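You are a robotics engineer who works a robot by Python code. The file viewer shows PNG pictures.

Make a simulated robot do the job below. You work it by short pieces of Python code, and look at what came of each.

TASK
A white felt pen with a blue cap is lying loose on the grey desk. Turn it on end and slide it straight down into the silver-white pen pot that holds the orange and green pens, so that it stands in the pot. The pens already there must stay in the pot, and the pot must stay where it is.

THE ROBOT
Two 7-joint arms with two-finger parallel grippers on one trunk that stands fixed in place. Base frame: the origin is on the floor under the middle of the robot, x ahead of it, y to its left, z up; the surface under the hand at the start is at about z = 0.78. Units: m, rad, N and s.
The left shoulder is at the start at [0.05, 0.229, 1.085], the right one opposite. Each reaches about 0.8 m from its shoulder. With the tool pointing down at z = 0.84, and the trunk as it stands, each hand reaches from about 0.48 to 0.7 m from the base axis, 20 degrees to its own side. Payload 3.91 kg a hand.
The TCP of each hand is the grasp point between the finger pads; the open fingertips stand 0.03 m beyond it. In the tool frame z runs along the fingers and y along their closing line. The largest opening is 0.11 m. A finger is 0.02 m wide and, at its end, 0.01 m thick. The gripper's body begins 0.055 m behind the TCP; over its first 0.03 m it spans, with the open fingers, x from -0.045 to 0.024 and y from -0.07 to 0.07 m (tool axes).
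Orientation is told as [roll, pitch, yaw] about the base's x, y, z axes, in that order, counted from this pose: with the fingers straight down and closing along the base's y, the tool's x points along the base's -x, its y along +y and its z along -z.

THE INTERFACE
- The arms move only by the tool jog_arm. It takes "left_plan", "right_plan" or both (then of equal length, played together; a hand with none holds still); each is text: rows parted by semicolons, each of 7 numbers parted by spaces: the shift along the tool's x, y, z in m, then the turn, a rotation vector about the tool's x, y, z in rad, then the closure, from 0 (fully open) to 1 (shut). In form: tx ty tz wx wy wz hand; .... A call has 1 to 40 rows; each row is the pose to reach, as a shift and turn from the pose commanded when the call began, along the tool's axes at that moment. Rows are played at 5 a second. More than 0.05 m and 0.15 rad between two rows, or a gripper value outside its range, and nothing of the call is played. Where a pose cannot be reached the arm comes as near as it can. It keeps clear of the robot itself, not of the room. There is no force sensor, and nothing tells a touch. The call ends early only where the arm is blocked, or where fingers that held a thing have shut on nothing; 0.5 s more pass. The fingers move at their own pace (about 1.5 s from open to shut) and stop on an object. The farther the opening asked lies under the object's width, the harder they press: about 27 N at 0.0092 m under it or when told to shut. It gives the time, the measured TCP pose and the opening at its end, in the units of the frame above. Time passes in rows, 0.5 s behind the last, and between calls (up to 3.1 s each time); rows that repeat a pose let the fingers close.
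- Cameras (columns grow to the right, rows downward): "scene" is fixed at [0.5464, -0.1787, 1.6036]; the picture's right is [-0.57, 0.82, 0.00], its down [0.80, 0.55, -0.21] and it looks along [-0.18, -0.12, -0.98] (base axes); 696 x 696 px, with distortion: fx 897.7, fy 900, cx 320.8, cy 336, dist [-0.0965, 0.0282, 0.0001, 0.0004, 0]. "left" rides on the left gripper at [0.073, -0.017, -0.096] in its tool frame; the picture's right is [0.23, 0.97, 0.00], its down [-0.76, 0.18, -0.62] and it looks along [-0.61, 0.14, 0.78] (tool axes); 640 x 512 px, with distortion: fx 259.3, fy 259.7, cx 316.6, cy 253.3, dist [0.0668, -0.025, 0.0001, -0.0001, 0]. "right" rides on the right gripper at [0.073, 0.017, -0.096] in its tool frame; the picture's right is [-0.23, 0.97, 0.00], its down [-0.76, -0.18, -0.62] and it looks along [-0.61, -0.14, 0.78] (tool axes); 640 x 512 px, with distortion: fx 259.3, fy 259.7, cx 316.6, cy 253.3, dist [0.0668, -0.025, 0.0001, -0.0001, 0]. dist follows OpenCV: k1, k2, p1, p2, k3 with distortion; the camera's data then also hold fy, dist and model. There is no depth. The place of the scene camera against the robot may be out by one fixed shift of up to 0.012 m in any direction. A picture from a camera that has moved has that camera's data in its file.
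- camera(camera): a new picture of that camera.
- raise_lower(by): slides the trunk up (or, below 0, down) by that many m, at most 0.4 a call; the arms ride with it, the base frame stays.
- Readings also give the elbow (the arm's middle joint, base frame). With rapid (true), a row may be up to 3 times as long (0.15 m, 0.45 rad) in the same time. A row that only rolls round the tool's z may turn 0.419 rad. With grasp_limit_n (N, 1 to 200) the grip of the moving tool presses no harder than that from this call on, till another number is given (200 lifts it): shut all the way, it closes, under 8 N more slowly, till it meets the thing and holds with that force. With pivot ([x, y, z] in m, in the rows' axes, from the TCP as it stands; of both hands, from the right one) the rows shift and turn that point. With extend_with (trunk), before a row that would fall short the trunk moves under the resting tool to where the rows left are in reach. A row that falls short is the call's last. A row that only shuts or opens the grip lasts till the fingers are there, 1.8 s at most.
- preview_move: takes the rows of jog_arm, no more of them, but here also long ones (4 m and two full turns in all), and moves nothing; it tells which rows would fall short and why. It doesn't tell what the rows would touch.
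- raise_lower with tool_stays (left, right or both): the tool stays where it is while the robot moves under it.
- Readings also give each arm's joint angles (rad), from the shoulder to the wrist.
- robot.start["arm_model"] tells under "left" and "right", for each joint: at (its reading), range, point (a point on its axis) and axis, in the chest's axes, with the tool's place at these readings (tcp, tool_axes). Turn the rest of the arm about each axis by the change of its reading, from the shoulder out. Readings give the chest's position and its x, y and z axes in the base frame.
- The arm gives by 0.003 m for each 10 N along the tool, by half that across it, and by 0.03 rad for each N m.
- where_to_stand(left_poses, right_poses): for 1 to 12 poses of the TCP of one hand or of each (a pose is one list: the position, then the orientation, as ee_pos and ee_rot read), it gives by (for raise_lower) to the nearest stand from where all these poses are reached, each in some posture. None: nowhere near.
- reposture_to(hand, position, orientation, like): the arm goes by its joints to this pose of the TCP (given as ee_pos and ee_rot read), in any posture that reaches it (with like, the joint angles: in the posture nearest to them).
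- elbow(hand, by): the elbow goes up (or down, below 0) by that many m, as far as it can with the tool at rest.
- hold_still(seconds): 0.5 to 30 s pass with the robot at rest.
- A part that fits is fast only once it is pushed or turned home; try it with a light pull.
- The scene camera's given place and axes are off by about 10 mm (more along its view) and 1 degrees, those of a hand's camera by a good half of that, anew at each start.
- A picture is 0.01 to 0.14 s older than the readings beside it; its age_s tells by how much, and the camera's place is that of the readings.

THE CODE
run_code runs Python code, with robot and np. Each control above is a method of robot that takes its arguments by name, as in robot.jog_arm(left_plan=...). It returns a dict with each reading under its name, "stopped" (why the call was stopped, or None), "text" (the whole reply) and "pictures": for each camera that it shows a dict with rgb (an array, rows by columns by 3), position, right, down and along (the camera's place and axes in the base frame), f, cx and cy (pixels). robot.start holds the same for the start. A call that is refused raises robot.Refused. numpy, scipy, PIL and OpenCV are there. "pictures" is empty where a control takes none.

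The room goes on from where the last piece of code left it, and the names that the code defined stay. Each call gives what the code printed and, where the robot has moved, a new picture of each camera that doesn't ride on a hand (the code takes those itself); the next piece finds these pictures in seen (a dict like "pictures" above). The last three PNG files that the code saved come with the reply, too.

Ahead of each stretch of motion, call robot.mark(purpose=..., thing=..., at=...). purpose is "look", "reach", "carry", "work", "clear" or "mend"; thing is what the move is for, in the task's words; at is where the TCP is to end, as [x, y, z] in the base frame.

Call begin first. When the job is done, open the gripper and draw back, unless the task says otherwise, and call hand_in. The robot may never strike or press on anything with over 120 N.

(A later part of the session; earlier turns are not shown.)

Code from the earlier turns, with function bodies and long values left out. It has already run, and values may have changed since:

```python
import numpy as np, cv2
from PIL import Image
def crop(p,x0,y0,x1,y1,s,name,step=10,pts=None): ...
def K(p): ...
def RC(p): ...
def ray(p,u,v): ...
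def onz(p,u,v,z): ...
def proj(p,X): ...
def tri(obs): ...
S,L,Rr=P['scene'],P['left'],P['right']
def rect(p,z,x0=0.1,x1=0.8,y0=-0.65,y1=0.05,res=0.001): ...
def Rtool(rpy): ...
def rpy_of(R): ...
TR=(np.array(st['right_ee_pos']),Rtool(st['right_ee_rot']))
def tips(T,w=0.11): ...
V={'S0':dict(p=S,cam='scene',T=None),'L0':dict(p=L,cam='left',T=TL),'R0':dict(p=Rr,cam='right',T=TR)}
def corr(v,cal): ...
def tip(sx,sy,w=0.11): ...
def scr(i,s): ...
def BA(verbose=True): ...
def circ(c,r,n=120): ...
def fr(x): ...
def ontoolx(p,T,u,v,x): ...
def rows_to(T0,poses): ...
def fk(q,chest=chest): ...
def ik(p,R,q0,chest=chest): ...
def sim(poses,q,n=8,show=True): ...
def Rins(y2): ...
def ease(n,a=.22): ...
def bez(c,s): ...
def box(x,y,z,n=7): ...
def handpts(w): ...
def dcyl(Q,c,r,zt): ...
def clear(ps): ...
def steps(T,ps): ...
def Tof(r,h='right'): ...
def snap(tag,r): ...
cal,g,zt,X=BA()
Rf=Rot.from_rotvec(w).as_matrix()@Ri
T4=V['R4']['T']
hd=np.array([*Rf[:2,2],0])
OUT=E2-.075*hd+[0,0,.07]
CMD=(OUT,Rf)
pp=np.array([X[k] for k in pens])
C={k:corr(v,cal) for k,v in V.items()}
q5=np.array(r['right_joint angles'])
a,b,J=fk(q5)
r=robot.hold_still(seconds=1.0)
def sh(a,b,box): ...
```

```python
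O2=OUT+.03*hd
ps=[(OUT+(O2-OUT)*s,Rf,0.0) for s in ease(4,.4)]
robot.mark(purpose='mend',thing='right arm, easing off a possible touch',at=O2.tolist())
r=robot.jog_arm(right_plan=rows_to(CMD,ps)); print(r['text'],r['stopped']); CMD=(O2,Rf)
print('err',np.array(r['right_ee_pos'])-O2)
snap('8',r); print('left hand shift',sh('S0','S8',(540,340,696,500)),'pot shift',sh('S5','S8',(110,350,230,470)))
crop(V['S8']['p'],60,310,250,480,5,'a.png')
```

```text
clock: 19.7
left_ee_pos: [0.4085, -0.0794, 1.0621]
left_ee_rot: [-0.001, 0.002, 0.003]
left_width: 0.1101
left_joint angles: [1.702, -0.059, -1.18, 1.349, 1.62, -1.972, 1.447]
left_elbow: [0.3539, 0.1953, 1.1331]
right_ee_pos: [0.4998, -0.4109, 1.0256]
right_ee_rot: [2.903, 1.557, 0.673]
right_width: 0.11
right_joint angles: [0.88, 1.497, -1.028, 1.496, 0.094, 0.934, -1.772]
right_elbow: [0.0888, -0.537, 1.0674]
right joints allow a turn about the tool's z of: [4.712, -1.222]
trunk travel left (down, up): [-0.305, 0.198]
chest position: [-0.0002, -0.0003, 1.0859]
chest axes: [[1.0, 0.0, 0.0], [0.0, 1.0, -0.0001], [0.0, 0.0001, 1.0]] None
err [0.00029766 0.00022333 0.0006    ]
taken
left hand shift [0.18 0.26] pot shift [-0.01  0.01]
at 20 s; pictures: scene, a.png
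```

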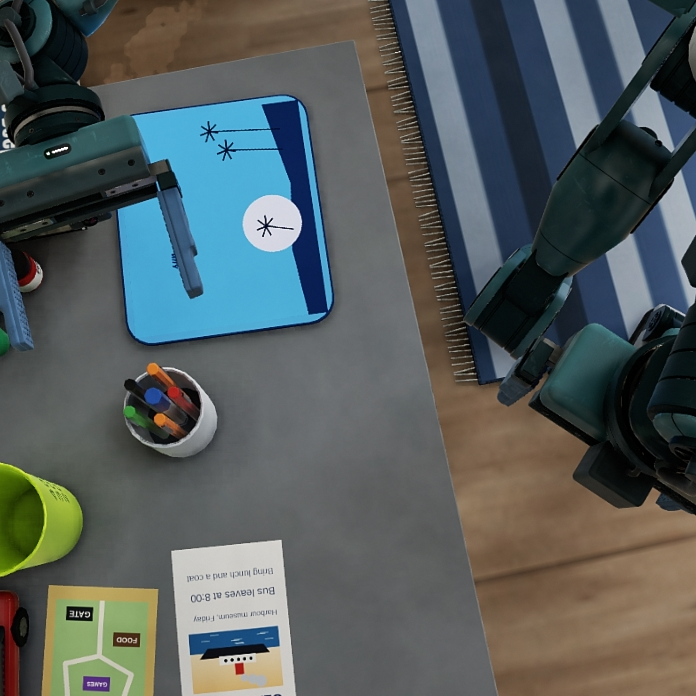

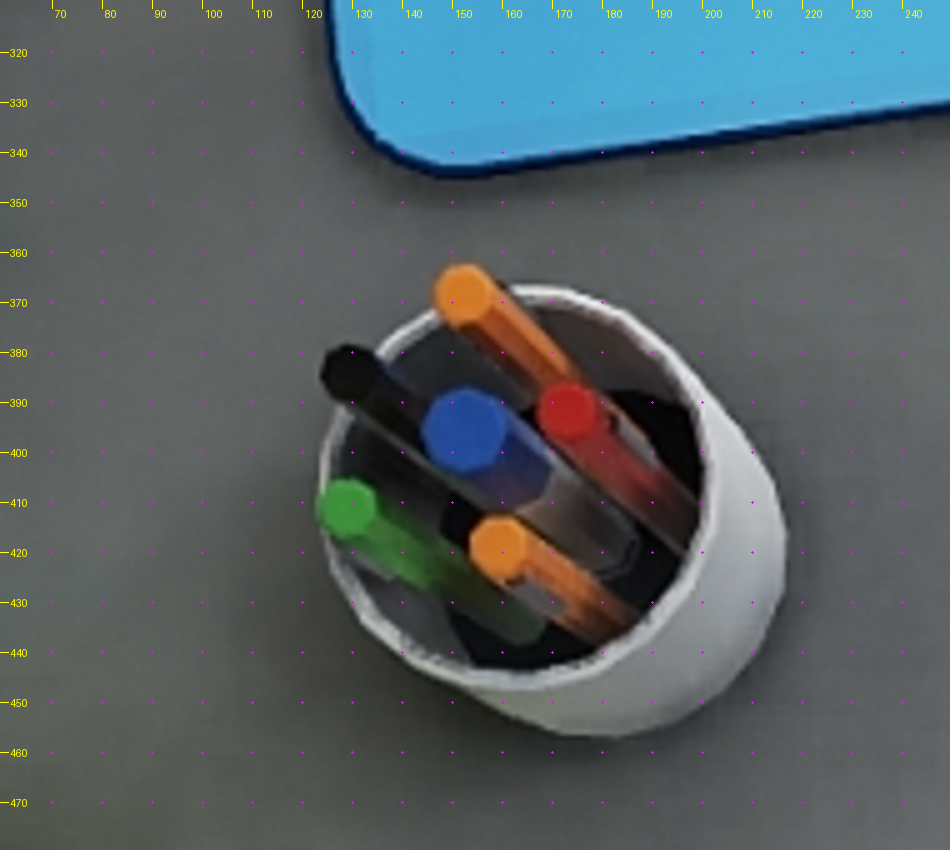

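Request:
hand_in()

```text
Handed in.
```

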